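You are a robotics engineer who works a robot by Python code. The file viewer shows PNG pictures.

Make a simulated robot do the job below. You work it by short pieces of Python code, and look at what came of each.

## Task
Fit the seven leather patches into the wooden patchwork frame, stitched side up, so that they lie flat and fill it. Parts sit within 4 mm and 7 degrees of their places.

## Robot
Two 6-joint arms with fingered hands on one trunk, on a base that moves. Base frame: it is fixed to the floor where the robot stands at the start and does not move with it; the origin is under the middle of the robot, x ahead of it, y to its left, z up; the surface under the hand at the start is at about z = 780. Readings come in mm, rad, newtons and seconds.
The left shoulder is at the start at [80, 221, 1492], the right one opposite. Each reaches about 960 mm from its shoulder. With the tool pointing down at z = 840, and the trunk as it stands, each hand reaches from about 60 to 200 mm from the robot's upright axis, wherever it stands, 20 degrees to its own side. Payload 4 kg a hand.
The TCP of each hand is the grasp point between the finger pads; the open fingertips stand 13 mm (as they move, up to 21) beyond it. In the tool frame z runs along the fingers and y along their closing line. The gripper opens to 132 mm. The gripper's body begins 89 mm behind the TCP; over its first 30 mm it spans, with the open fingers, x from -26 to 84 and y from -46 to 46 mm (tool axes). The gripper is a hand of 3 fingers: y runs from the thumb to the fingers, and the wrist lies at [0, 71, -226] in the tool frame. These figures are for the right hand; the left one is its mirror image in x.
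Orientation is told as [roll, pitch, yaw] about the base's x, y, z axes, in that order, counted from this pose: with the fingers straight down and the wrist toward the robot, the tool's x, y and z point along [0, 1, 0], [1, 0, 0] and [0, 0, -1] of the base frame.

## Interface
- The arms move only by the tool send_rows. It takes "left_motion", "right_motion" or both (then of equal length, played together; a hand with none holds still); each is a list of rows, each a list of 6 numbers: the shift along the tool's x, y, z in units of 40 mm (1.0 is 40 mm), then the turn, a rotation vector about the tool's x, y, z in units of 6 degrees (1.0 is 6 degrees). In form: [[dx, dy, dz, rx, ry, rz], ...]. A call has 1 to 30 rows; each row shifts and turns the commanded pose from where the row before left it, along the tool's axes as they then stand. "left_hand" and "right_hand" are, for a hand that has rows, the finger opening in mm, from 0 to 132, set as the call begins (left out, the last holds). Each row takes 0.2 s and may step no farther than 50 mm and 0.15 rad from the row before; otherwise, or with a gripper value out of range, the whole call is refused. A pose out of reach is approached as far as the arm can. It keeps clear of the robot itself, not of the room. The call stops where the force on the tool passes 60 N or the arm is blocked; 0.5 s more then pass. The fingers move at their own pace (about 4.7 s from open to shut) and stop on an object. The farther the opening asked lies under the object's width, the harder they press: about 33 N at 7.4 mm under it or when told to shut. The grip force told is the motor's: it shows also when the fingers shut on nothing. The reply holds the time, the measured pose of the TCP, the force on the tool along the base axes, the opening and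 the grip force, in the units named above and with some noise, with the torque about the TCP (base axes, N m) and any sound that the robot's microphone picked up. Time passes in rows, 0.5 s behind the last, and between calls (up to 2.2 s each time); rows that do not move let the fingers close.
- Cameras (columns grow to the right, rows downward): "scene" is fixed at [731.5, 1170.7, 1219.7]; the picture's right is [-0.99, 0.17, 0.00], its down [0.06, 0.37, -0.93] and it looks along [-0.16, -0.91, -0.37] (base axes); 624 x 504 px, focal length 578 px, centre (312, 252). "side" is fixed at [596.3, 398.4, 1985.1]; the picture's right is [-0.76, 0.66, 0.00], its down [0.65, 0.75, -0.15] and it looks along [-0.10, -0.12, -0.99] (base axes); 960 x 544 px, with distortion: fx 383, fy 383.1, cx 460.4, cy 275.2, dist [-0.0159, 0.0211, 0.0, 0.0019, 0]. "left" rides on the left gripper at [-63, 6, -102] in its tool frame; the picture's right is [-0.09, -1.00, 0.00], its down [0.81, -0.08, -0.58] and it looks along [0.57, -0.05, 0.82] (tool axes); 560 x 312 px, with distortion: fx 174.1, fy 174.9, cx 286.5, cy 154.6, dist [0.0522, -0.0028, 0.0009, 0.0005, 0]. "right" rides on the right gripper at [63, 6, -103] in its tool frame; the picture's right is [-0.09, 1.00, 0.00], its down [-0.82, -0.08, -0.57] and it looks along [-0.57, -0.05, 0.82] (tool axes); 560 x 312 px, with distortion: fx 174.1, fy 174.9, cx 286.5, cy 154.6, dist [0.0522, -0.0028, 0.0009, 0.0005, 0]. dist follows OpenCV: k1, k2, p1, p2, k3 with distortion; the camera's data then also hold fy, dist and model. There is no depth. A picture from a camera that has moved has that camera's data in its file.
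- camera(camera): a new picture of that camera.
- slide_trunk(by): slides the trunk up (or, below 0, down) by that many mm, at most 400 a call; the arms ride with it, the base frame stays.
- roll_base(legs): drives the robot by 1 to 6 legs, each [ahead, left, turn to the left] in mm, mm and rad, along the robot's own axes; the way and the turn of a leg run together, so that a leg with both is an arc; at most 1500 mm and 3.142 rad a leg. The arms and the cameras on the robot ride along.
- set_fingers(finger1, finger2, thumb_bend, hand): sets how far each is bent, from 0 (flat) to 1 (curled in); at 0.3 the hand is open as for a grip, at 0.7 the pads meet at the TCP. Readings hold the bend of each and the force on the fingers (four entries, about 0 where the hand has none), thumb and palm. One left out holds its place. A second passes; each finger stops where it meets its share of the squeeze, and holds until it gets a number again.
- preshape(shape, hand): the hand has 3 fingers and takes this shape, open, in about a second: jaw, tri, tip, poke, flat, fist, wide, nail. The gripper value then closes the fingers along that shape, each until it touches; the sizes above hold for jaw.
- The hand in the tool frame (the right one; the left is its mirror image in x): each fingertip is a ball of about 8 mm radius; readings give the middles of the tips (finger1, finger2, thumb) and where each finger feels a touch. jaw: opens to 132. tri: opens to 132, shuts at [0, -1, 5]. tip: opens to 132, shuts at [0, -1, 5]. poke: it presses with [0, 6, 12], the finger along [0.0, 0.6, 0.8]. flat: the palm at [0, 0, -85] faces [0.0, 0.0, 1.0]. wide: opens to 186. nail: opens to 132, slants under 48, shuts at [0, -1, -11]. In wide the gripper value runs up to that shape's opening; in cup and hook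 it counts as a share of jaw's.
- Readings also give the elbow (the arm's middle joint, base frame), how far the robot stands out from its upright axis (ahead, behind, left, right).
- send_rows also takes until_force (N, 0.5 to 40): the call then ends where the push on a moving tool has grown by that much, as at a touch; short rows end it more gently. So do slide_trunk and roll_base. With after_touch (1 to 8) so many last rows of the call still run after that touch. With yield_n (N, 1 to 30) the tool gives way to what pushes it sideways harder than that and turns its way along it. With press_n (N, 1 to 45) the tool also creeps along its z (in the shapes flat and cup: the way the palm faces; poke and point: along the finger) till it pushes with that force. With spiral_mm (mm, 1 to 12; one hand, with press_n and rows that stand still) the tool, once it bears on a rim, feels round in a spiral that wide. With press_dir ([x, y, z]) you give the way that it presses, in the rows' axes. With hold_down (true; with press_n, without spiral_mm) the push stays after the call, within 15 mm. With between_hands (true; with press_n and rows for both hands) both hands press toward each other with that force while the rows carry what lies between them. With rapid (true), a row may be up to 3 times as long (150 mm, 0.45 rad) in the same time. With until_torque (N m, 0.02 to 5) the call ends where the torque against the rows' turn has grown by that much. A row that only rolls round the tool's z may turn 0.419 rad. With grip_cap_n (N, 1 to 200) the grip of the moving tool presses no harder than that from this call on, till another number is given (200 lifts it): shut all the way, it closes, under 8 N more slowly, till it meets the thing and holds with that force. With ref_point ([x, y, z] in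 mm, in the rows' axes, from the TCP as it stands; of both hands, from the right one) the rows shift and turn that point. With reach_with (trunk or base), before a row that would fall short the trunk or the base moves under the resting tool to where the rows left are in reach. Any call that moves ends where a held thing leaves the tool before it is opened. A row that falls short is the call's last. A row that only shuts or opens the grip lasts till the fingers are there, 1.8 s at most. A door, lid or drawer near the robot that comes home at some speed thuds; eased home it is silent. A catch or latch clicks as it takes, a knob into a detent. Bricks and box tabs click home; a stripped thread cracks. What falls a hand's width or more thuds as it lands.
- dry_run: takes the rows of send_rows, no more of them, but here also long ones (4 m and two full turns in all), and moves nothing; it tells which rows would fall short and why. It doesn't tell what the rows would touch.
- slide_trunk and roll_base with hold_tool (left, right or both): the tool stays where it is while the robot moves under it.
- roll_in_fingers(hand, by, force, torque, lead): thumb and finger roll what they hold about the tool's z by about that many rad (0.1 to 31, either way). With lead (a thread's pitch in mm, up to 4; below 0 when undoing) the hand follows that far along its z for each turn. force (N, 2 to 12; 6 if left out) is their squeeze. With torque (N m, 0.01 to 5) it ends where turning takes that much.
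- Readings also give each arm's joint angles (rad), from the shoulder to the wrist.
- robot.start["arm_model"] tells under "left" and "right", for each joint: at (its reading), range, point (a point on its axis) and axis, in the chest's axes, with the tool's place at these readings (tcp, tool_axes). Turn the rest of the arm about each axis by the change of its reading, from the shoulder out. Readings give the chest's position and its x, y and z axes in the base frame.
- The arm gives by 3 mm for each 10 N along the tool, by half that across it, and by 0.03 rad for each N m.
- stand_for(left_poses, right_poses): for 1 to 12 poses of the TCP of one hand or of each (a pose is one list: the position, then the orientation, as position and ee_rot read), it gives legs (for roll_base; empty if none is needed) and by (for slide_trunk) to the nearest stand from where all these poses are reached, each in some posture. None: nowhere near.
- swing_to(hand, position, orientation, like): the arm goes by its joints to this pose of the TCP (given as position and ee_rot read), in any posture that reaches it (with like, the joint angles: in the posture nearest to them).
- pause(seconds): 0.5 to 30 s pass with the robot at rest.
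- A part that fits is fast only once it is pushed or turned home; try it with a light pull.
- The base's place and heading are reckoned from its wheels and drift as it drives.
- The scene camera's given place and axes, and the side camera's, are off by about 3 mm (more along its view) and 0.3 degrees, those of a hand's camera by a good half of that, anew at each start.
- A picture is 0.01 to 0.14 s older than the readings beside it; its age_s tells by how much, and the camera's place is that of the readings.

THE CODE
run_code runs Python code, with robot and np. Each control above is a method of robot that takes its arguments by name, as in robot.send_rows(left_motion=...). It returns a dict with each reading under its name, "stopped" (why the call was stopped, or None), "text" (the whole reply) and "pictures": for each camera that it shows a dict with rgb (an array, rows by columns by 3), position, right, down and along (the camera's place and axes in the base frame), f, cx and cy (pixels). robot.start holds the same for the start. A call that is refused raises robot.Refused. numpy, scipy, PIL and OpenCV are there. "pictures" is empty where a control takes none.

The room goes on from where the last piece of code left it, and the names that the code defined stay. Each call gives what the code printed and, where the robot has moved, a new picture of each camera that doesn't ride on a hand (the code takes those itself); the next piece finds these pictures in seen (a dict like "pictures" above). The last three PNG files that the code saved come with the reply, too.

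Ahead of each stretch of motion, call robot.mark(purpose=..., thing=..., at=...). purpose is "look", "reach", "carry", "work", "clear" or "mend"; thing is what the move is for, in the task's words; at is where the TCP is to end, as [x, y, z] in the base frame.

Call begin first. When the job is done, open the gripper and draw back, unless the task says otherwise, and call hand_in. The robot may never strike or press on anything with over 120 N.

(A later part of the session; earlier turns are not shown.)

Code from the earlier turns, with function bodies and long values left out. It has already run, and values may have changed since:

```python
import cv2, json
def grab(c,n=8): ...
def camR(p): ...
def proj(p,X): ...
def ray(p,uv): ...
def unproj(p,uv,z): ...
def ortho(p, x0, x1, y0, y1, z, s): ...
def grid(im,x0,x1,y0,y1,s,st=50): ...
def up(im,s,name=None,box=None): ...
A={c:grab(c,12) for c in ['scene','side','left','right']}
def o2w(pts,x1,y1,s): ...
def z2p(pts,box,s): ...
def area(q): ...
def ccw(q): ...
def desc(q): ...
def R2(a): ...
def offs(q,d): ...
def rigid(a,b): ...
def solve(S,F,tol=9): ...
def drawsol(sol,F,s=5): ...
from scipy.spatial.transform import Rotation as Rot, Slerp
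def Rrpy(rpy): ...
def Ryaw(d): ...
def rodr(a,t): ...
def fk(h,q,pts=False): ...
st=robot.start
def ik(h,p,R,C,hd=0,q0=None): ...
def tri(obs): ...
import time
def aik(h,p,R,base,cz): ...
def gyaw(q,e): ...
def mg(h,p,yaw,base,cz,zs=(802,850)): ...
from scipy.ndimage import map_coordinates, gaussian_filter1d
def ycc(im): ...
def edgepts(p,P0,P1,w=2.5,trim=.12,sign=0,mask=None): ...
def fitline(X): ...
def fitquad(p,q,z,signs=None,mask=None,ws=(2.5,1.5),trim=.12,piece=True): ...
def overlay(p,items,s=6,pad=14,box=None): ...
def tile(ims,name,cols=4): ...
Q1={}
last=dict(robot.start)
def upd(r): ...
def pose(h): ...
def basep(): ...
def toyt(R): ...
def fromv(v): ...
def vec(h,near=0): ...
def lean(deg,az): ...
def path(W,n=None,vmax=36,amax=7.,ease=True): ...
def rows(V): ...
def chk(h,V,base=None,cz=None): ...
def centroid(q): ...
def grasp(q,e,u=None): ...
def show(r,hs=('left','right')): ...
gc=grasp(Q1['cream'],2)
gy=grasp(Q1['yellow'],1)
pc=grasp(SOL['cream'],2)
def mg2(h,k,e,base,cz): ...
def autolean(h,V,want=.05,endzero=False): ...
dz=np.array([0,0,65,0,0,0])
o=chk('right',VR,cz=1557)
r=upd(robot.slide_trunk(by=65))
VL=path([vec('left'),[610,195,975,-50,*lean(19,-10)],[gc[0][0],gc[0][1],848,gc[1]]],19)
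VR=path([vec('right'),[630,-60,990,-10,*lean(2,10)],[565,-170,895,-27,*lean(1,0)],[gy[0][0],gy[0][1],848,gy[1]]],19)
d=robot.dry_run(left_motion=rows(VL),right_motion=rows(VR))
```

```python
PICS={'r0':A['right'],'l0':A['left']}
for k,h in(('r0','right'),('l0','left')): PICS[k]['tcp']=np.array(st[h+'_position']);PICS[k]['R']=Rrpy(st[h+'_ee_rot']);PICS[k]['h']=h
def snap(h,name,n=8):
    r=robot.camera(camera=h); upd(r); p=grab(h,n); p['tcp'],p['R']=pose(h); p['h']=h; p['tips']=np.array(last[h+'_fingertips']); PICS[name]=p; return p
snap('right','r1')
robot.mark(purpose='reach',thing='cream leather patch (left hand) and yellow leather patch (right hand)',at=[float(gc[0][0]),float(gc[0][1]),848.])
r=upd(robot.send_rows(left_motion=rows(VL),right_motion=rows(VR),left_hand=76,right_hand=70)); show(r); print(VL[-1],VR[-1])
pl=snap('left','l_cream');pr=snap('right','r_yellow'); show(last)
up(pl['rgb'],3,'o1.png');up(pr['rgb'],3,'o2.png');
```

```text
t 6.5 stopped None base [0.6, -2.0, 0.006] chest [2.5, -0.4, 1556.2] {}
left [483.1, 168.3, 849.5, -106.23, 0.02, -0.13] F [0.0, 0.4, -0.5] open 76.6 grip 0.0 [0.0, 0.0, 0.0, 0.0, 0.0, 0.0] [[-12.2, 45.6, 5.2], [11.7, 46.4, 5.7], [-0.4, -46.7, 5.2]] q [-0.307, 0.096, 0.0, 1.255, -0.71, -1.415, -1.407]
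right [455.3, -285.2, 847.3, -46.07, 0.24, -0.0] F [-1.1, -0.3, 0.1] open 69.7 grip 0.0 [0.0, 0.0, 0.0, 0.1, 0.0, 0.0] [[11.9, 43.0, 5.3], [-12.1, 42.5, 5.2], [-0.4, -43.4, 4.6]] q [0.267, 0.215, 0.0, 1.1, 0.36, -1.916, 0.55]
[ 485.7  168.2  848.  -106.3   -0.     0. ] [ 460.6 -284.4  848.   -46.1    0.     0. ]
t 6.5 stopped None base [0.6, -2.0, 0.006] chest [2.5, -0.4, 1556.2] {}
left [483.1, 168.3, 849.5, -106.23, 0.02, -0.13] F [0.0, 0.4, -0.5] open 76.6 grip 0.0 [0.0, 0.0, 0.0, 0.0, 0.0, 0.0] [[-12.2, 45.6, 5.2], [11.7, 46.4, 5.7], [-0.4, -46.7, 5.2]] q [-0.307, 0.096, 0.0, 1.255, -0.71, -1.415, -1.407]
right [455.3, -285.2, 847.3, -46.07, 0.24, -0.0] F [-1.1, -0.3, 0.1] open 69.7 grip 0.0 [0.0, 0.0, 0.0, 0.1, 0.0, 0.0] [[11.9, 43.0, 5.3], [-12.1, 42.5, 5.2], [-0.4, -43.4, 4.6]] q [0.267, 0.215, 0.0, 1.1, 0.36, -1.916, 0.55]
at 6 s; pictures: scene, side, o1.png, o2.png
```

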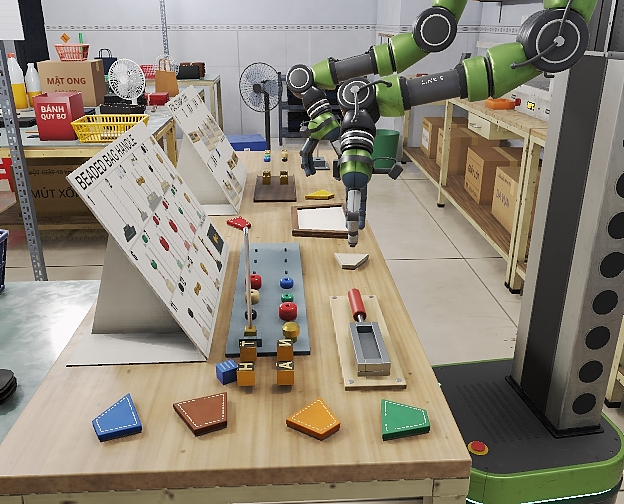

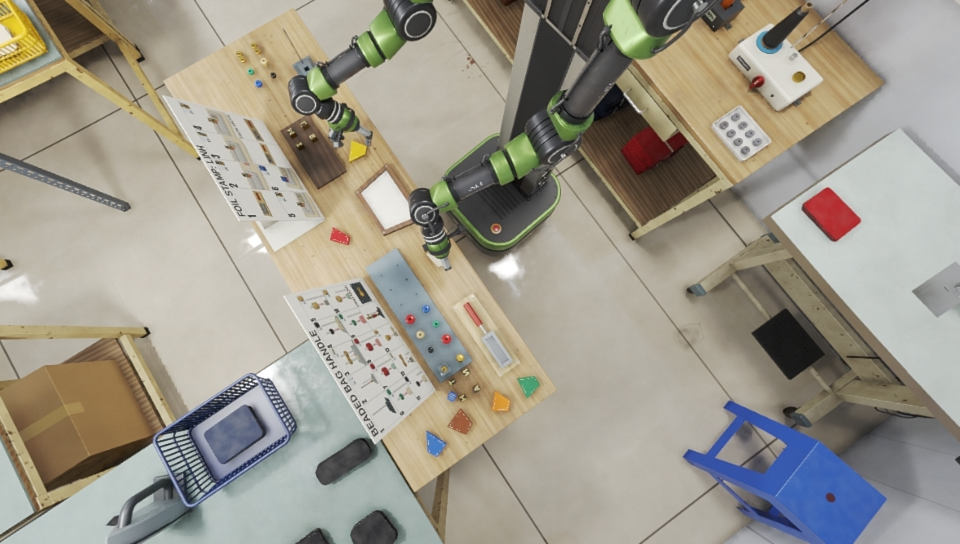

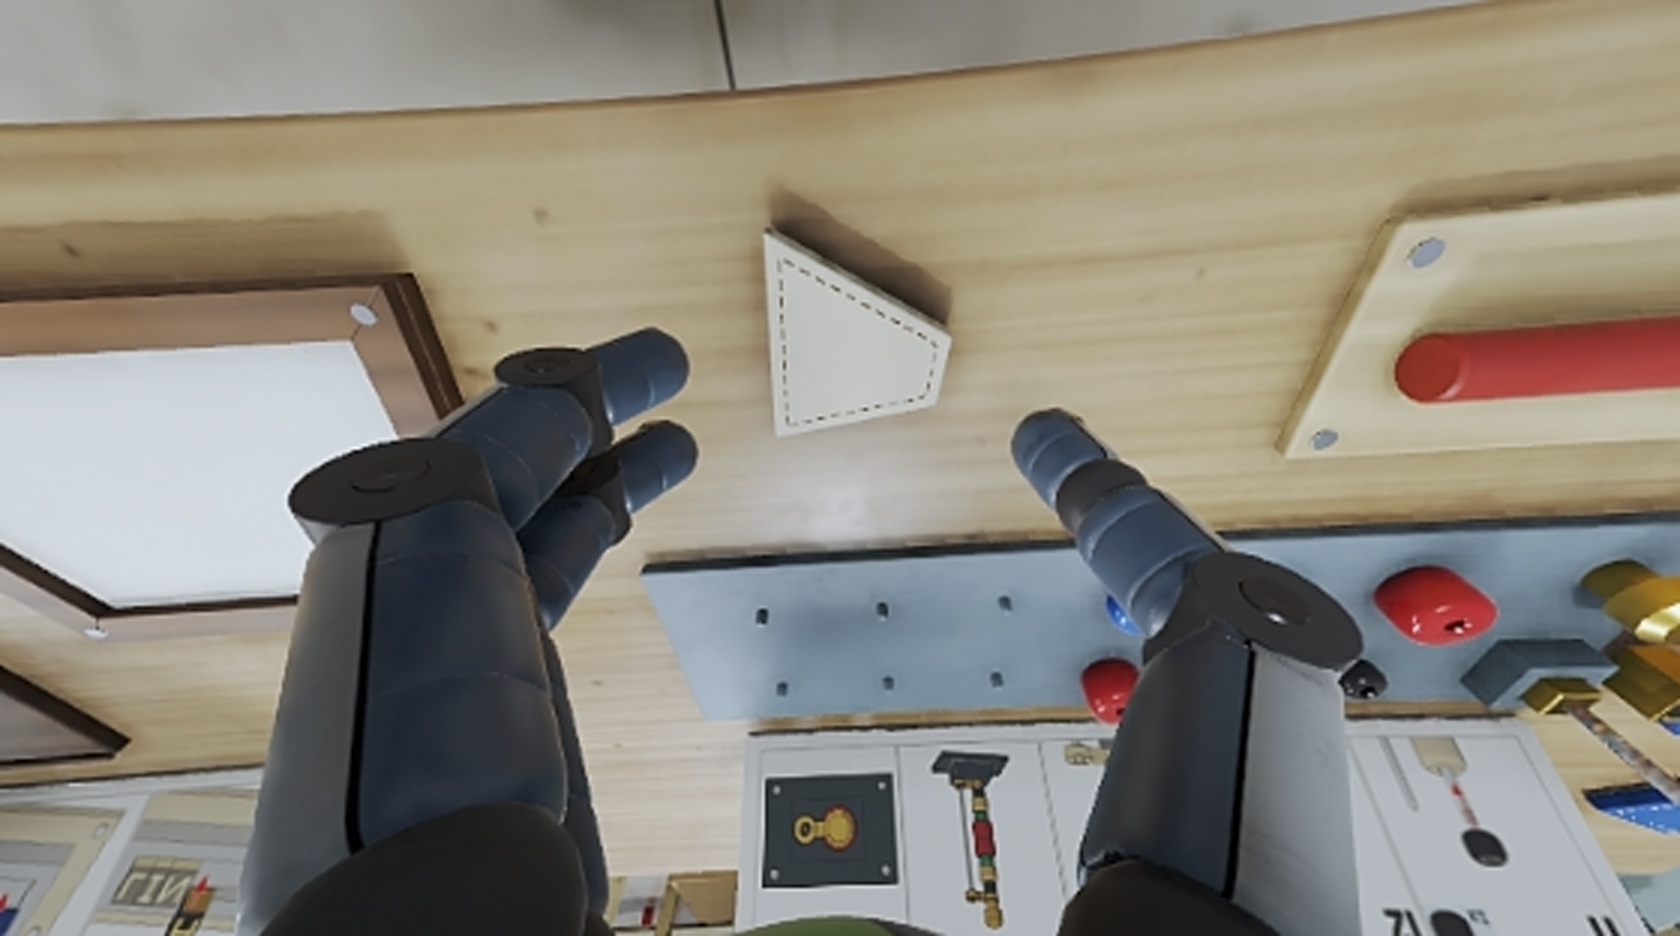

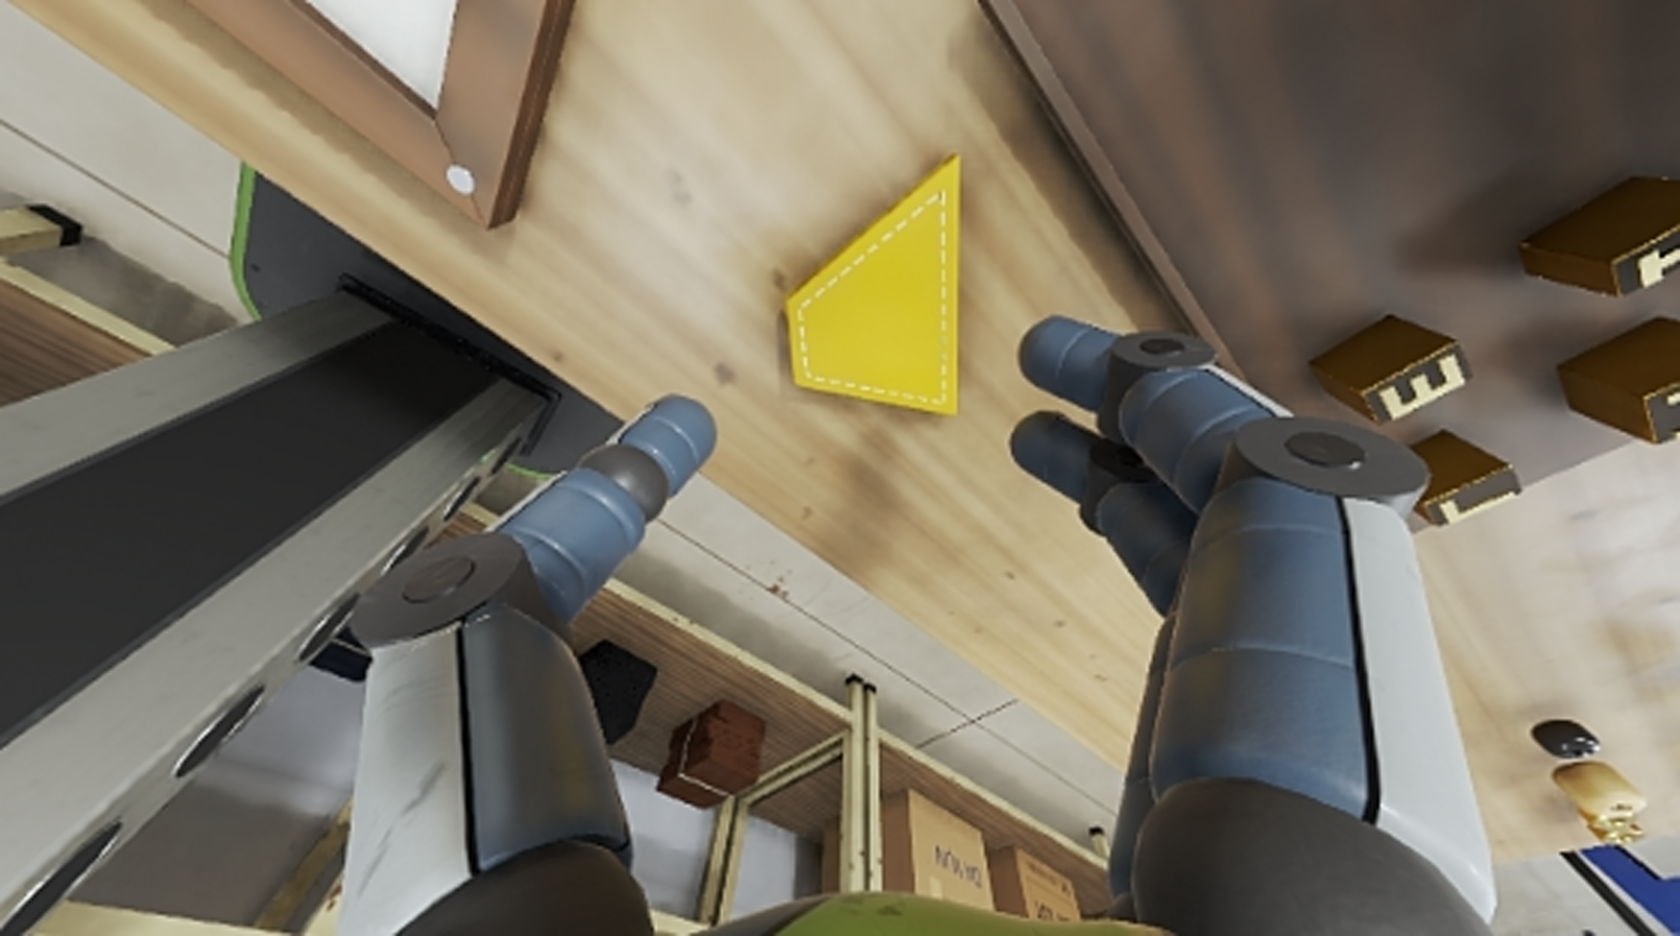

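```python
def q_from_px(p,pts,z,s=3): return unproj(p,z2p(pts,(0,0),s),z)[:,:2]
qc0=q_from_px(pl,[(937,404),(951,337),(764,229),(778,437)],790)
qy0=q_from_px(pr,[(795,385),(958,416),(961,153),(785,302)],790)
ims=[]
for k,p,q0 in(('cream',pl,qc0),('yellow',pr,qy0)):
    q,E,sc=fitquad(p,q0,790,ws=(1.5,1.2),signs=[0,-1,0,0] if k=='cream' else None); print(k,q.tolist().__repr__()[:0],q,desc(q),sc,'old',Q1[k].mean(0),q.mean(0)); Q1[k+'_h']=q
    box=(190,40,380,180); im=overlay(p,[(q,790,E)],5,box=box)
    for t in p['tips']:
        c=p['tcp']+p['R']@t; d=c-p['position']; D=np.linalg.norm(d); d/=D; a=np.cross(d,[1,0,0]); a/=np.linalg.norm(a); b_=np.cross(d,a); th=np.linspace(0,6.28,40)[:,None]
        uv=(proj(p,c+8*(np.cos(th)*a+np.sin(th)*b_))-box[:2]+.5)*5-.5; cv2.polylines(im,[uv.round().astype(np.int32)],True,(255,0,0),1)
    ims.append(im)
tile(ims,'o1.png')
def blob(p,uv,r=5):
    Y=p['rgb'][...,2].astype(float); u=np.array(uv,float)
    for i in range(4):
        yy,xx=np.mgrid[int(round(u[1]))-r:int(round(u[1]))+r+1,int(round(u[0]))-r:int(round(u[0]))+r+1]; v=Y[yy,xx]; m=np.hypot(xx-u[0],yy-u[1])<=r
        bg=np.percentile(v[m],30); w=np.clip((v-bg)/(v[m].max()-bg)-.25,0,.5)*m; u=np.array([(w*xx).sum(),(w*yy).sum()])/w.sum()
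    return u
SC=dict(NL=[445.5,30.5,792],FL=[570.5,-8,792],FR=[550.5,-173,792],NR=[421,-181,792])
obs={}
for s,vs in dict(NL=['r0','r1','l_cream'],FL=['r0','r1'],FR=['r0','r1','l_cream'],NR=['r_yellow']).items():
    obs[s]=[]
    for v in vs:
        p=PICS[v]; u=blob(p,proj(p,SC[s]),3 if v in('r0','r1') else (7 if s!='FR' else 4)); obs[s].append((p,u)); print(s,v,u,unproj(p,u,792))
    if len(vs)>1: print('  tri',tri(obs[s]))
up(PICS['r1']['rgb'],3,'o2.png');
```

```text
cream  [[511.7 188.7]
 [488.  196.5]
 [446.6 146.1]
 [513.8 130. ]] (array([25. , 65.2, 69.1, 58.7]), array([110.2, 111.1,  64.1,  74.6]), array([ 161.7, -129.4,  -13.5,   92. ])) [0.1, 0.1, 0.14, 0.16] old [485.7 168.2] [490.  165.3]
yellow  [[ 429.5 -276.6]
 [ 455.2 -327.6]
 [ 510.8 -272.9]
 [ 451.3 -258.8]] (array([57.1, 78. , 61.1, 28.1]), array([102.4,  72.2,  57.9, 127.5]), array([ -63.2,   44.6,  166.7, -140.8])) [0.1, 0.1, 0.11, 0.14] old [ 460.2 -284.5] [ 461.7 -284. ]
NL r0 [152.1  59.2] [447.1  30.6 792. ]
NL r1 [174.4  54. ] [445.7  31.1 792. ]
NL l_cream [120.5 104.5] [448.   22.4 792. ]
  tri (array([448.5,  30.4, 797.4]), [array([-1.2,  0.6]), array([0.1, 0.6]), array([4.2, 1.1])])
FL r0 [238.1  79.3] [570.8  -7.3 792. ]
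FL r1 [245.7  71.4] [569.8  -7.1 792. ]
  tri (array([567.1,  -9.4, 779.6]), [array([-0.2, -0.2]), array([0.1, 0.2])])
FR r0 [248.4 159.4] [ 551.  -172.9  792. ]
FR r1 [253.4 144.8] [ 550.2 -175.6  792. ]
FR l_cream [ 31.4 210.7] [ 553.8 -182.1  792. ]
  tri (array([ 551.2, -172.6,  795.3]), [array([-0.2,  0.8]), array([-0.1, -0.3]), array([ 1.7, -0.2])])
NR r_yellow [153.   59.4] [ 424.2 -176.1  792. ]
at 6 s; pictures: o1.png, o2.png
```

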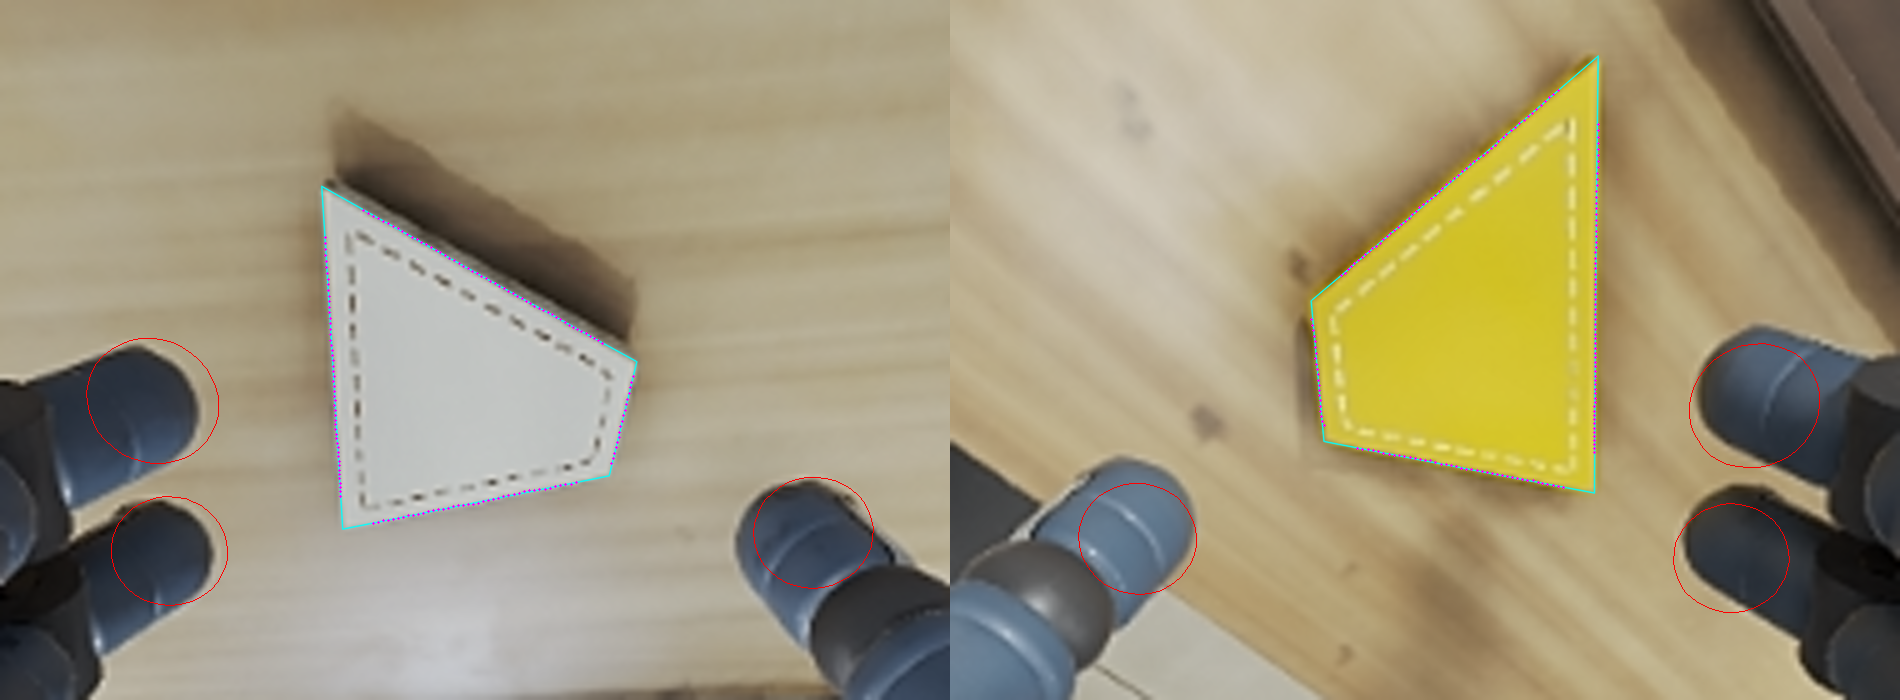

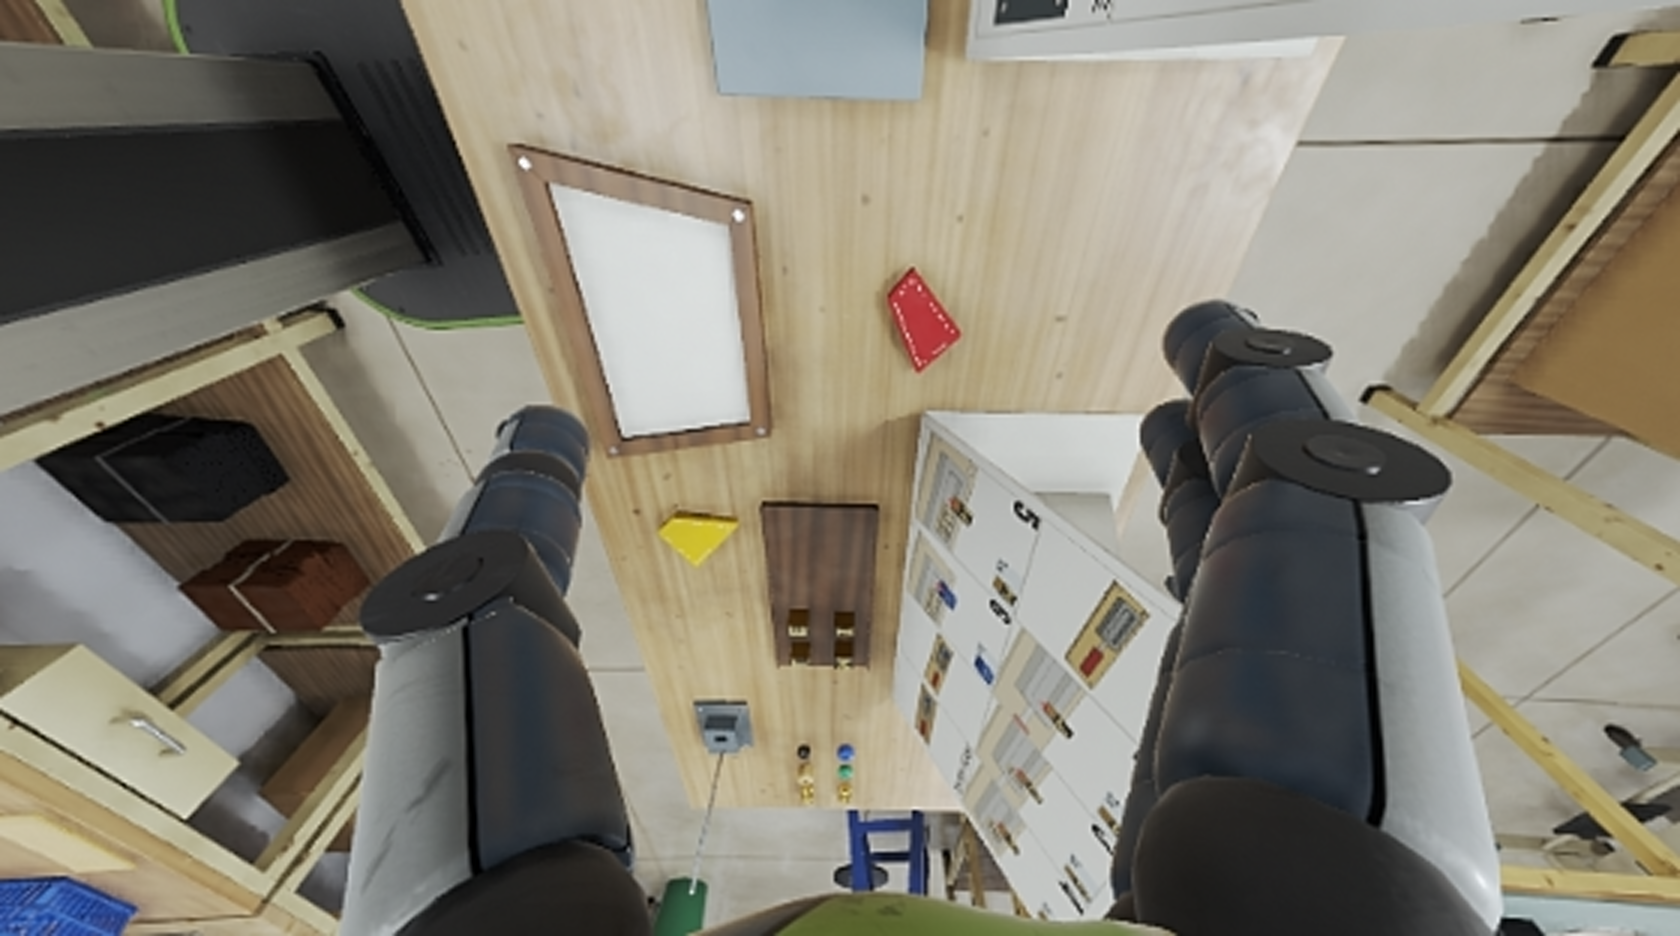

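```python
from scipy.ndimage import gaussian_filter
def patchblob(p,X,sign,rad=7,sig=1.6,ch=None):
    # blob centre found in a rectified patch, returned in px
    s=4; R=rad+12; g=np.arange(-R*s,R*s+1)/s; XX,YY=np.meshgrid(X[0]+g,X[1]+g,indexing='ij'); W=np.stack([XX,YY,np.full_like(XX,X[2])],-1)
    if (np.array(X)-p['position'])@p['along']<20: return None,0
    uv=proj(p,W); c=uv[R*s,R*s]; H,Wd=p['rgb'].shape[:2]
    if not(8<c[0]<Wd-8 and 8<c[1]<H-8): return None,0
    Y=p['rgb'].mean(2) if ch is None else p['rgb'][...,ch]
    v=map_coordinates(Y,[uv[...,1],uv[...,0]],order=3,mode='nearest').astype(float)*sign
    xx=gaussian_filter(v,sig*s,order=(2,0),truncate=6);yy=gaussian_filter(v,sig*s,order=(0,2),truncate=6);xy=gaussian_filter(v,sig*s,order=(1,1),truncate=6)
    d=np.sqrt(np.maximum(xx*yy-xy*xy,0))*(xx<0)*(sig*s)**2*(np.hypot(XX-X[0],YY-X[1])<rad)
    w=np.maximum(d-.8*d.max(),0); 
    if w.sum()==0: return None,0
    return proj(p,[(w*XX).sum()/w.sum(),(w*YY).sum()/w.sum(),X[2]]),d.max()
PICS['scene']=grab('scene',4);PICS['side']=grab('side',4);PICS['scene']['h']='scene';PICS['side']['h']='side'
man={'l_cream':[(541,215),(490,326),(1200,272),(980,440),(598,683),(70,250),(461,293)],
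 'r0':[(378,37),(865,219),(975,242),(771,300),(816,343),(1008,142),(1089,354),(643,525),(609,561),(516,156)],
 'r_yellow':[(680,188),(724,373),(557,356),(779,277),(807,513),(1010,575),(1100,678)]}
for v,l in man.items():
    for u in l:
        X=unproj(PICS[v],z2p([u],(0,0),3)[0],780); s=''
        for w in ['r0','r1','l_cream','r_yellow','scene','side']:
            uv,sc=patchblob(PICS[w],X,-1,4 if w==v else 10,2.2)
            if uv is not None and sc>1.5: s+=' %s %s %.0f;'%(w,unproj(PICS[w],uv,780)[:2],sc)
        print(v,u,X[:2],'|',s)
b=(360,720,-420,320)
tile([grid(ortho(PICS[v],*b,780,1.3),*b,1.3) for v in('r0','l_cream','r_yellow','scene')],'o1.png',2)
```

```text
l_cream (541, 215) [432.7  81.4] |  r0 [434.1  86.5] 5; r1 [432.3  87. ] 5; l_cream [432.6  81.3] 6; scene [429.4  84.6] 3; side [434.7  78.4] 3;
l_cream (490, 326) [460.3  47.1] |  r0 [461.4  52.8] 4; r1 [459.9  53.4] 4; l_cream [460.2  47.3] 8; scene [459.6  45.1] 6; side [459.1  43.5] 9;
l_cream (1200, 272) [486.7 275.2] |  l_cream [487.  275.3] 2; scene [482.7 276.3] 4;
l_cream (980, 440) [536.1 204.7] |  l_cream [536.3 205. ] 3; scene [530.8 206.4] 5; side [533.6 206.4] 3;
l_cream (598, 683) [655.  -12.9] |  r0 [654.8  -7.5] 10; r1 [653.5  -7.1] 9; l_cream [654.5 -13.3] 9; scene [649.   -8.4] 14; side [651.8 -10.8] 7;
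l_cream (70, 250) [420.3 -53.7] |  r0 [421.9 -47.8] 4; r1 [420.4 -47.1] 5; l_cream [420.3 -53.6] 6; scene [429. -50.] 5; side [423.3 -56.2] 5;
l_cream (461, 293) [449.1  44.8] |  r0 [442.4  38.9] 14; r1 [441.5  39.3] 12; r_yellow [ 432.3 -137.2] 10; scene [447.5  49.8] 5; side [444.9  43. ] 10;
r0 (378, 37) [435.4  86.2] |  r0 [434.1  86.5] 5; r1 [432.3  87. ] 5; l_cream [432.6  81.3] 6; scene [429.4  84.6] 3; side [434.7  78.4] 3;
r0 (865, 219) [654.7  -6.8] |  r0 [654.8  -7.5] 10; r1 [653.5  -7.1] 9; l_cream [654.5 -13.3] 9; scene [649.   -8.4] 14; side [651.8 -10.8] 7;
r0 (975, 242) [717.3 -25. ] |  r0 [717.8 -25.1] 7; r1 [716.7 -24.5] 7; l_cream [717.8 -31. ] 5; scene [711.6 -25.4] 11; side [714.5 -28.4] 4;
r0 (771, 300) [592.7 -46.8] |  r0 [593. -47.] 7; r1 [591.8 -46.6] 7; scene [587.  -45.7] 3; side [589.6 -50.3] 4;
r0 (816, 343) [616.5 -76.8] |  r0 [616.3 -77.3] 6; r1 [615.1 -77.1] 4; scene [612.4 -75. ] 2; side [613.8 -81.4] 3;
r0 (1008, 142) [732.3  21.9] |  r0 [732.2  21.7] 6; r1 [731.1  22.1] 6; l_cream [731.7  16.1] 4; scene [741.8  23.1] 13; side [728.9  18. ] 4;
r0 (1089, 354) [ 793.9 -101.5] |  r0 [ 794.  -101.7] 8; r1 [ 792.7 -101.3] 9; l_cream [ 791.9 -101.6] 4; scene [ 794.5 -100.4] 10; side [ 790.4 -105.2] 6;
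r0 (643, 525) [ 453.1 -219.5] |  r0 [ 451.6 -219.9] 11; r1 [ 450.2 -219.5] 8; r_yellow [ 453.  -219.9] 4; scene [ 460.2 -221.7] 9; side [ 448.7 -222.3] 5;
r0 (609, 561) [ 411.2 -256.6] |  r0 [ 411.  -256.8] 16; r1 [ 409.4 -257.3] 16; r_yellow [ 412.7 -257.1] 11; scene [ 406.8 -256.3] 10; side [ 407.7 -260.6] 11;
r0 (516, 156) [474.5  37.6] |  r0 [475.3  37.3] 2; r1 [476.8  28.5] 8; l_cream [475.8  41. ] 17; scene [472.1  40.1] 10; side [467.7  34. ] 6;
r_yellow (680, 188) [ 455.1 -218.5] |  r0 [ 451.6 -219.9] 11; r1 [ 450.2 -219.5] 8; r_yellow [ 453.  -219.9] 4; scene [ 460.2 -221.7] 9; side [ 448.7 -222.3] 5;
r_yellow (724, 373) [ 413.  -256.9] |  r0 [ 411.  -256.8] 16; r1 [ 409.4 -257.3] 16; r_yellow [ 412.7 -257.1] 11; scene [ 406.8 -256.3] 10; side [ 407.7 -260.6] 11;
r_yellow (557, 356) [ 382.7 -209.9] |  r1 [ 376.5 -205.9] 6; r_yellow [ 382.9 -210. ] 8; scene [ 388.2 -207.9] 3; side [ 378.3 -213. ] 5;
r_yellow (779, 277) [ 452.5 -253.9] |  r0 [ 450.2 -262.7] 14; r1 [ 449.5 -262.5] 10; r_yellow [ 451.5 -254.6] 10; scene [ 445.4 -260.6] 15; side [ 446.1 -257.9] 6;
r_yellow (807, 513) [ 378.9 -316.8] |  r0 [ 377.3 -317.1] 5; r1 [ 375.5 -317.3] 4; r_yellow [ 379.5 -316.5] 6; scene [ 382.2 -309.5] 6; side [ 378.4 -316.2] 13;
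r_yellow (1010, 575) [ 407.6 -411.1] |  r0 [ 405.3 -411.8] 4; r1 [ 404.3 -411.8] 4; r_yellow [ 407.4 -411.1] 7; scene [ 403.2 -406.5] 4;
r_yellow (1100, 678) [ 384.7 -506.2] |  r0 [ 382.2 -505.8] 3; r1 [ 380.5 -505.4] 3; r_yellow [ 384.6 -504.5] 6; scene [ 379.6 -498.3] 20; side [ 380.1 -510. ] 11;
at 6 s; pictures: o1.png
```

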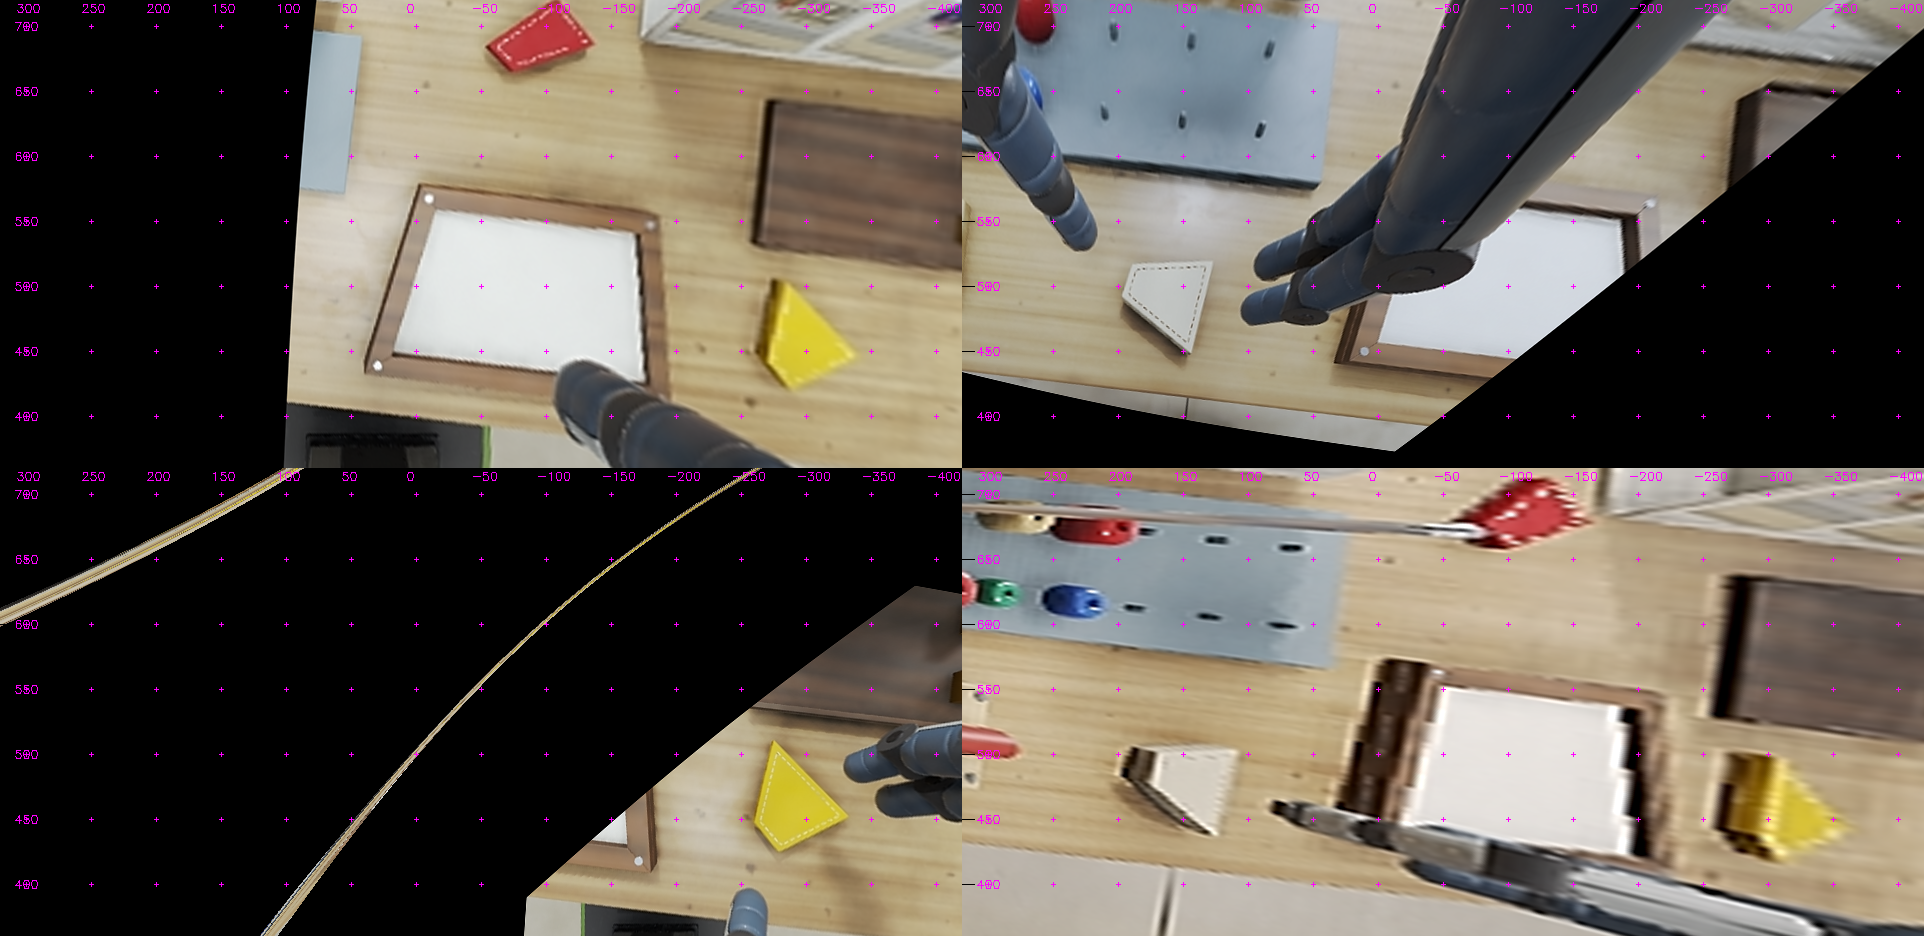

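```python
import copy
def corr(p,d):
    q=dict(p); M=camR(p); q['position']=p['position']+M.T@d[:3]; M2=Rot.from_rotvec(np.radians(d[3:])).as_matrix()@M
    q['right'],q['down'],q['along']=M2; return q
def tipedge(p,t,shift=(0,0),w=3):
    if 'ycc' not in p: p['ycc']=ycc(p['rgb'].astype(float))
    c=p['tcp']+p['R']@t; d=c-p['position']; d/=np.linalg.norm(d)
    ax=p['R']@np.array([0,-np.sign(t[1])*.7,.7]); a=ax-d*(ax@d); a/=np.linalg.norm(a); b=np.cross(d,a); out=[]
    for th in np.radians(np.arange(-80,81,10)):
        u=proj(p,c+8*(np.cos(th)*a+np.sin(th)*b))+shift; n=u-shift-proj(p,c); n/=np.linalg.norm(n); s=np.arange(-w-2,w+2,.1); pts=u+s[:,None]*n
        g=gaussian_filter1d(map_coordinates(p['ycc'][...,0],[pts[:,1],pts[:,0]],order=1),5,order=1)*(np.abs(s)<w); out.append(pts[np.argmax(g)])
    return np.array(out)
OBS=[];PAR={};PRI={}
def addpar(k,v,s=None):
    if k not in PAR:
        PAR[k]=np.array(v,float).ravel()
        if s is not None: PRI[k]=(PAR[k].copy(),np.array(s,float))
for h in('left','right'): addpar('m_'+h,np.zeros(6),[1.8,1.8,2.5,.22,.22,.18])
for h in('scene','side'): addpar('m_'+h,np.zeros(6),[3,3,5,.3,.3,.3])
for k,v in dict(table=780,screw=793,rim=792,floor=786,top=790).items(): addpar('z_'+k,[v],[4])
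addpar('rad',[7.8],[.5])
def addview(v):
    if PICS[v]['h'] in('left','right'): addpar('v_'+v,np.zeros(6),[.4,.4,.35,.1,.1,.1])
def cam(v,P=None):
    P=P or PAR; return corr(PICS[v],P['m_'+PICS[v]['h']]+P.get('v_'+v,0))
def addtips(v,p,shift=(0,0)):
    addview(v)
    for i,t in enumerate(PICS[v]['tips']):
        addpar('t_%s_%d'%(v,i),[12*round(t[0]/12),t[1],(t[2]+5)/2],[.15,.4,.3]); OBS.append(('tip',v,i,tipedge(p,t,shift)))
addtips('l_cream',pl,(-3.5,.5));addtips('r_yellow',pr,(0,-4))
KN=[(434,85.5),(461,52),(487.5,279),(537,209),(654.8,-8.5),(421.5,-48.5),(717.8,-26),(593,-48),(616.3,-78),(732,21),(794,-102.5),(452,-220),(411.5,-257),(383,-210),(378.5,-317),(406.5,-411.5),(383.5,-505)]
offv=dict(r0=(0,1),r1=(-1.3,1.3),l_cream=(-.5,-4.8),r_yellow=(1,0),scene=(-5,1),side=(-3,-2.7))
for i,kn in enumerate(KN):
    addpar('k%d'%i,kn,[20,20])
    for v,o in offv.items():
        X=np.r_[np.add(kn,o),780]; uv,sc=patchblob(PICS[v],X,-1,5,2.2)
        if uv is not None and sc>1.8 and np.linalg.norm(unproj(PICS[v],uv,780)-X)<(1.6 if v!='scene' else 3.5): addview(v); OBS.append(('pt',v,'k%d'%i,'z_table',uv,.4))
SC=dict(NL=[447,30,794],FL=[570.8,-7.5,794],FR=[551.3,-172.5,794],NR=[424,-177.5,794])
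for s,vs in dict(NL=['r0','r1','l_cream','side'],FL=['r0','r1','side'],FR=['r0','r1','l_cream','side'],NR=['r_yellow','r1','side']).items():
    addpar('s'+s,SC[s][:2])
    for v in vs:
        uv,sc=patchblob(PICS[v],np.add(SC[s],[*offv[v],0]),1,5,2.4,2); print(s,v,unproj(PICS[v],uv,794),round(sc)); OBS.append(('pt',v,'s'+s,'z_screw',uv,.3))
def addedge(v,k,i,zn,e,sig=.3):
    if len(e)<5: return
    p=cam(v); z=PAR[zn][0]; X=unproj(p,e,z)[:,:2]; n,c,sc=fitline(X); X=X[np.abs(X@n-c)<3*sc]; t=np.array([-n[1],n[0]]); s=X@t
    Y=np.array([np.r_[n*c+t*(s.mean()+k_*s.std()),z] for k_ in(-1,1)]); OBS.append(('edge',v,k,i,zn,proj(p,Y),sig))
def autoedge(v,k,i,zn,sign=0,t0=0,t1=1,w=1.5,sig=.3):
    q=PAR[k].reshape(4,2); z=PAR[zn][0]; a,b=np.r_[q[i],z],np.r_[q[(i+1)%4],z]; e=edgepts(cam(v),a+(b-a)*t0,a+(b-a)*t1,w,.08,sign); addedge(v,k,i,zn,e,sig); return e
def resid(P,verbose=False):
    cams={}; out=[]
    for o in OBS:
        v=o[1]
        if v not in cams: cams[v]=cam(v,P)
        p=cams[v]
        if o[0]=='pt': r=(proj(p,np.r_[P[o[2]],P[o[3]]])-o[4])/o[5]
        elif o[0]=='edge':
            q=P[o[2]].reshape(4,2); z=P[o[4]]; n=np.cross(np.r_[q[o[3]],z]-p['position'],np.r_[q[(o[3]+1)%4],z]-p['position']); n/=np.linalg.norm(n)
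            d=RAYS[id(o)]@camR(p); r=d@n*p['f']/o[6]
        elif o[0]=='tip':
            pp=PICS[v]; pm=corr(pp,P['m_'+pp['h']]); c=pp['tcp']+pp['R']@P['t_%s_%d'%(v,o[2])]-pm['position']; d=RAYS[id(o)]@camR(pm); d=d/np.linalg.norm(d,axis=1)[:,None]
            r=(np.linalg.norm(np.cross(d,c),axis=1)-P['rad'])/.6
        if verbose and np.abs(r).max()>2.2: print('  big',o[:2],o[2],o[3] if o[0]=='edge' else '',r if len(r)<3 else np.abs(r).max())
        out.append(r)
    for k,(m,s) in PRI.items(): out.append((P[k]-m)/s)
    return np.concatenate(out)
def ba():
    global RAYS
    RAYS={id(o):ray(PICS[o[1]],o[5] if o[0]=='edge' else o[3])@camR(PICS[o[1]]).T for o in OBS if o[0]!='pt'}
    ks=list(PAR); ix=np.cumsum([0]+[len(PAR[k]) for k in ks]); un=lambda x:{k:x[ix[i]:ix[i+1]] for i,k in enumerate(ks)}
    x=np.concatenate([PAR[k] for k in ks])
    for it in range(2):
        r=resid(un(x)); J=np.stack([(resid(un(x+1e-4*e))-r)/1e-4 for e in np.eye(len(x))],1); d=np.zeros(len(x))
        for j in range(15):
            w=1/np.sqrt(1+((r+J@d)/2)**2); H=J.T@(J*w[:,None])+1e-6*np.eye(len(x)); d=-np.linalg.solve(H,J.T@(w*r))
        x=x+d
    PAR.update(un(x)); sd=un(np.sqrt(np.diag(np.linalg.inv(H)))); r=resid(PAR,True); print('rms',np.sqrt((r**2).mean()))
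    for k in ks:
        if k[:2] in('m_','z_','ra','v_'): print(k,np.round(PAR[k],2).tolist(),np.round(sd[k],2).tolist() if k[0]!='v' else '')
t0=time.time();ba();print(time.time()-t0)
```

```text
NL r0 [448.4  30.8 794. ] 51
NL r1 [446.8  31.2 794. ] 48
NL l_cream [447.6  24.5 794. ] 32
NL side [439.9  28.7 794. ] 23
FL r0 [571.4  -6.9 794. ] 43
FL r1 [570.2  -6.8 794. ] 43
FL side [568.6 -10.3 794. ] 20
FR r0 [ 552.1 -169.9  794. ] 25
FR r1 [ 551.2 -169.8  794. ] 25
FR l_cream [ 552.1 -177.7  794. ] 21
FR side [ 548.8 -172.9  794. ] 16
NR r_yellow [ 425.2 -177.1  794. ] 39
NR r1 [ 421.7 -177.9  794. ] 22
NR side [ 420.3 -180.5  794. ] 15
  big ('pt', 'side') sNL  [-5.   2.1]
rms 0.47471975058130916
m_left [2.38, -0.73, 0.42, 0.02, -0.06, 0.03] [0.4, 0.37, 0.73, 0.13, 0.13, 0.11]
m_right [-0.78, 2.2, 1.84, -0.04, -0.05, -0.01] [0.42, 0.34, 0.75, 0.12, 0.12, 0.1]
m_scene [-0.73, 0.68, 0.34, -0.05, 0.15, -0.08] [2.45, 2.31, 3.27, 0.1, 0.11, 0.13]
m_side [-0.39, 0.82, 1.46, 0.07, 0.05, -0.0] [2.68, 2.65, 2.88, 0.12, 0.13, 0.13]
z_table [780.06] [0.84]
z_screw [794.72] [0.84]
z_rim [792.0] [4.0]
z_floor [786.0] [4.0]
z_top [790.0] [4.0]
rad [8.16] [0.13]
v_l_cream [-0.04, -0.02, 0.04, -0.0, -0.0, -0.0] 
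v_r_yellow [0.05, 0.04, 0.01, 0.01, -0.01, -0.01] 
v_r0 [-0.13, -0.01, -0.15, -0.04, 0.06, 0.03] 
v_r1 [0.1, -0.04, 0.07, -0.01, -0.06, -0.04] 
0.8086965084075928
at 6 s; pictures: none, as the robot has not moved
```

```python
PAR['z_rim'][:]=794;PAR['z_floor'][:]=787
fr=unproj(cam('r0'),proj(PICS['r0'],np.c_[Q1['frame'],np.full(4,792)]),794)[:,:2]; addpar('frame',fr)
for k,v in(('cream','l_cream'),('yellow','r_yellow')): addpar(k,unproj(cam(v),proj(PICS[v],np.c_[Q1[k+'_h'],np.full(4,790)]),790)[:,:2])
def fq(k): return PAR[k].reshape(4,2)
def ovl(v,ks,s=3,box=(0,0,560,312),E=None): return overlay(cam(v),[(fq(k),PAR[z][0],E) for k,z in ks],s,box=box)
FRZ=[('frame','z_rim'),('frame','z_floor')]
n0=len(OBS);EE={v:[] for v in PICS}
def ae(v,*a,**k): EE.setdefault(v,[]).append(autoedge(v,*a,**k))
for v in('r0','r1'):
    ae(v,'frame',1,'z_rim',-1);ae(v,'frame',2,'z_rim',-1);ae(v,'frame',0,'z_floor',-1,.1,1,sig=.5);ae(v,'frame',3,'z_floor',-1,0,.55,sig=.5)
    ae(v,'yellow',0,'z_top',sig=.5);ae(v,'yellow',1,'z_top',sig=.5)
ae('l_cream','frame',2,'z_rim',-1,.72,1);ae('l_cream','frame',3,'z_rim',-1,0,.45)
ae('l_cream','frame',0,'z_rim',1,.65,1);ae('l_cream','frame',0,'z_floor',-1,.65,1);ae('l_cream','frame',1,'z_rim',1,0,.5);ae('l_cream','frame',1,'z_floor',-1,0,.5)
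ae('r_yellow','frame',0,'z_rim',-1,0,.25);ae('r_yellow','frame',3,'z_rim',1,.78,1);ae('r_yellow','frame',3,'z_floor',-1,.78,.98)
for i in range(4):
    ae('l_cream','cream',i,'z_top',-1 if i==1 else 0);ae('r_yellow','yellow',i,'z_top');ae('scene','cream',i,'z_top',-1,sig=.4);ae('side','yellow',i,'z_top',sig=.5)
ba()
tile([ovl('l_cream',FRZ,7,(0,80,170,220),EE['l_cream']),ovl('r_yellow',FRZ,7,(70,0,200,90),EE['r_yellow'])],'o1.png')
for k in('frame','cream','yellow'): print(k,fq(k),desc(fq(k)))
up(A['scene']['rgb'],14,'o2.png',(280,390,440,450));
```

```text
big ('pt', 'side') sNL  [-5.   2.1]
rms 0.4395003848530104
m_left [2.41, -0.75, 0.5, 0.02, -0.06, 0.02] [0.39, 0.37, 0.72, 0.13, 0.13, 0.1]
m_right [-0.76, 2.22, 1.96, -0.06, -0.05, -0.01] [0.41, 0.33, 0.73, 0.11, 0.12, 0.09]
m_scene [-0.86, 0.44, 0.36, -0.04, 0.15, -0.06] [2.22, 2.2, 3.04, 0.1, 0.1, 0.13]
m_side [-0.44, 0.69, 1.66, 0.08, 0.04, -0.01] [2.67, 2.62, 2.8, 0.12, 0.13, 0.12]
z_table [779.88] [0.79]
z_screw [794.53] [0.79]
z_rim [793.74] [0.83]
z_floor [788.27] [0.85]
z_top [790.44] [0.88]
rad [8.17] [0.14]
v_l_cream [-0.0, -0.07, 0.05, -0.01, -0.01, -0.0] 
v_r_yellow [0.08, 0.06, -0.01, 0.01, -0.01, -0.01] 
v_r0 [-0.13, -0.02, -0.13, -0.04, 0.06, 0.03] 
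v_r1 [0.11, -0.04, 0.08, -0.01, -0.07, -0.04] 
frame [[ 431.8 -171.6]
 [ 544.4 -163.9]
 [ 562.2  -14.6]
 [ 454.1   18.6]] (array([112.9, 150.4, 113.1, 191.5]), array([ 79.4, 100.7, 100.3,  79.6]), array([  3.9,  83.2, 162.9, -96.7]))
cream [[511.  191.3]
 [487.6 199. ]
 [446.7 149. ]
 [513.3 132.9]] (array([24.7, 64.6, 68.6, 58.5]), array([110.4, 111.1,  64.3,  74.2]), array([ 161.8, -129.3,  -13.6,   92.2]))
yellow [[ 427.4 -277.9]
 [ 452.9 -328.5]
 [ 508.3 -274.1]
 [ 449.  -260.1]] (array([56.7, 77.6, 61. , 28. ]), array([102.7,  72.3,  57.7, 127.3]), array([ -63.2,   44.5,  166.7, -140.5]))
at 6 s; pictures: none, as the robot has not moved
```

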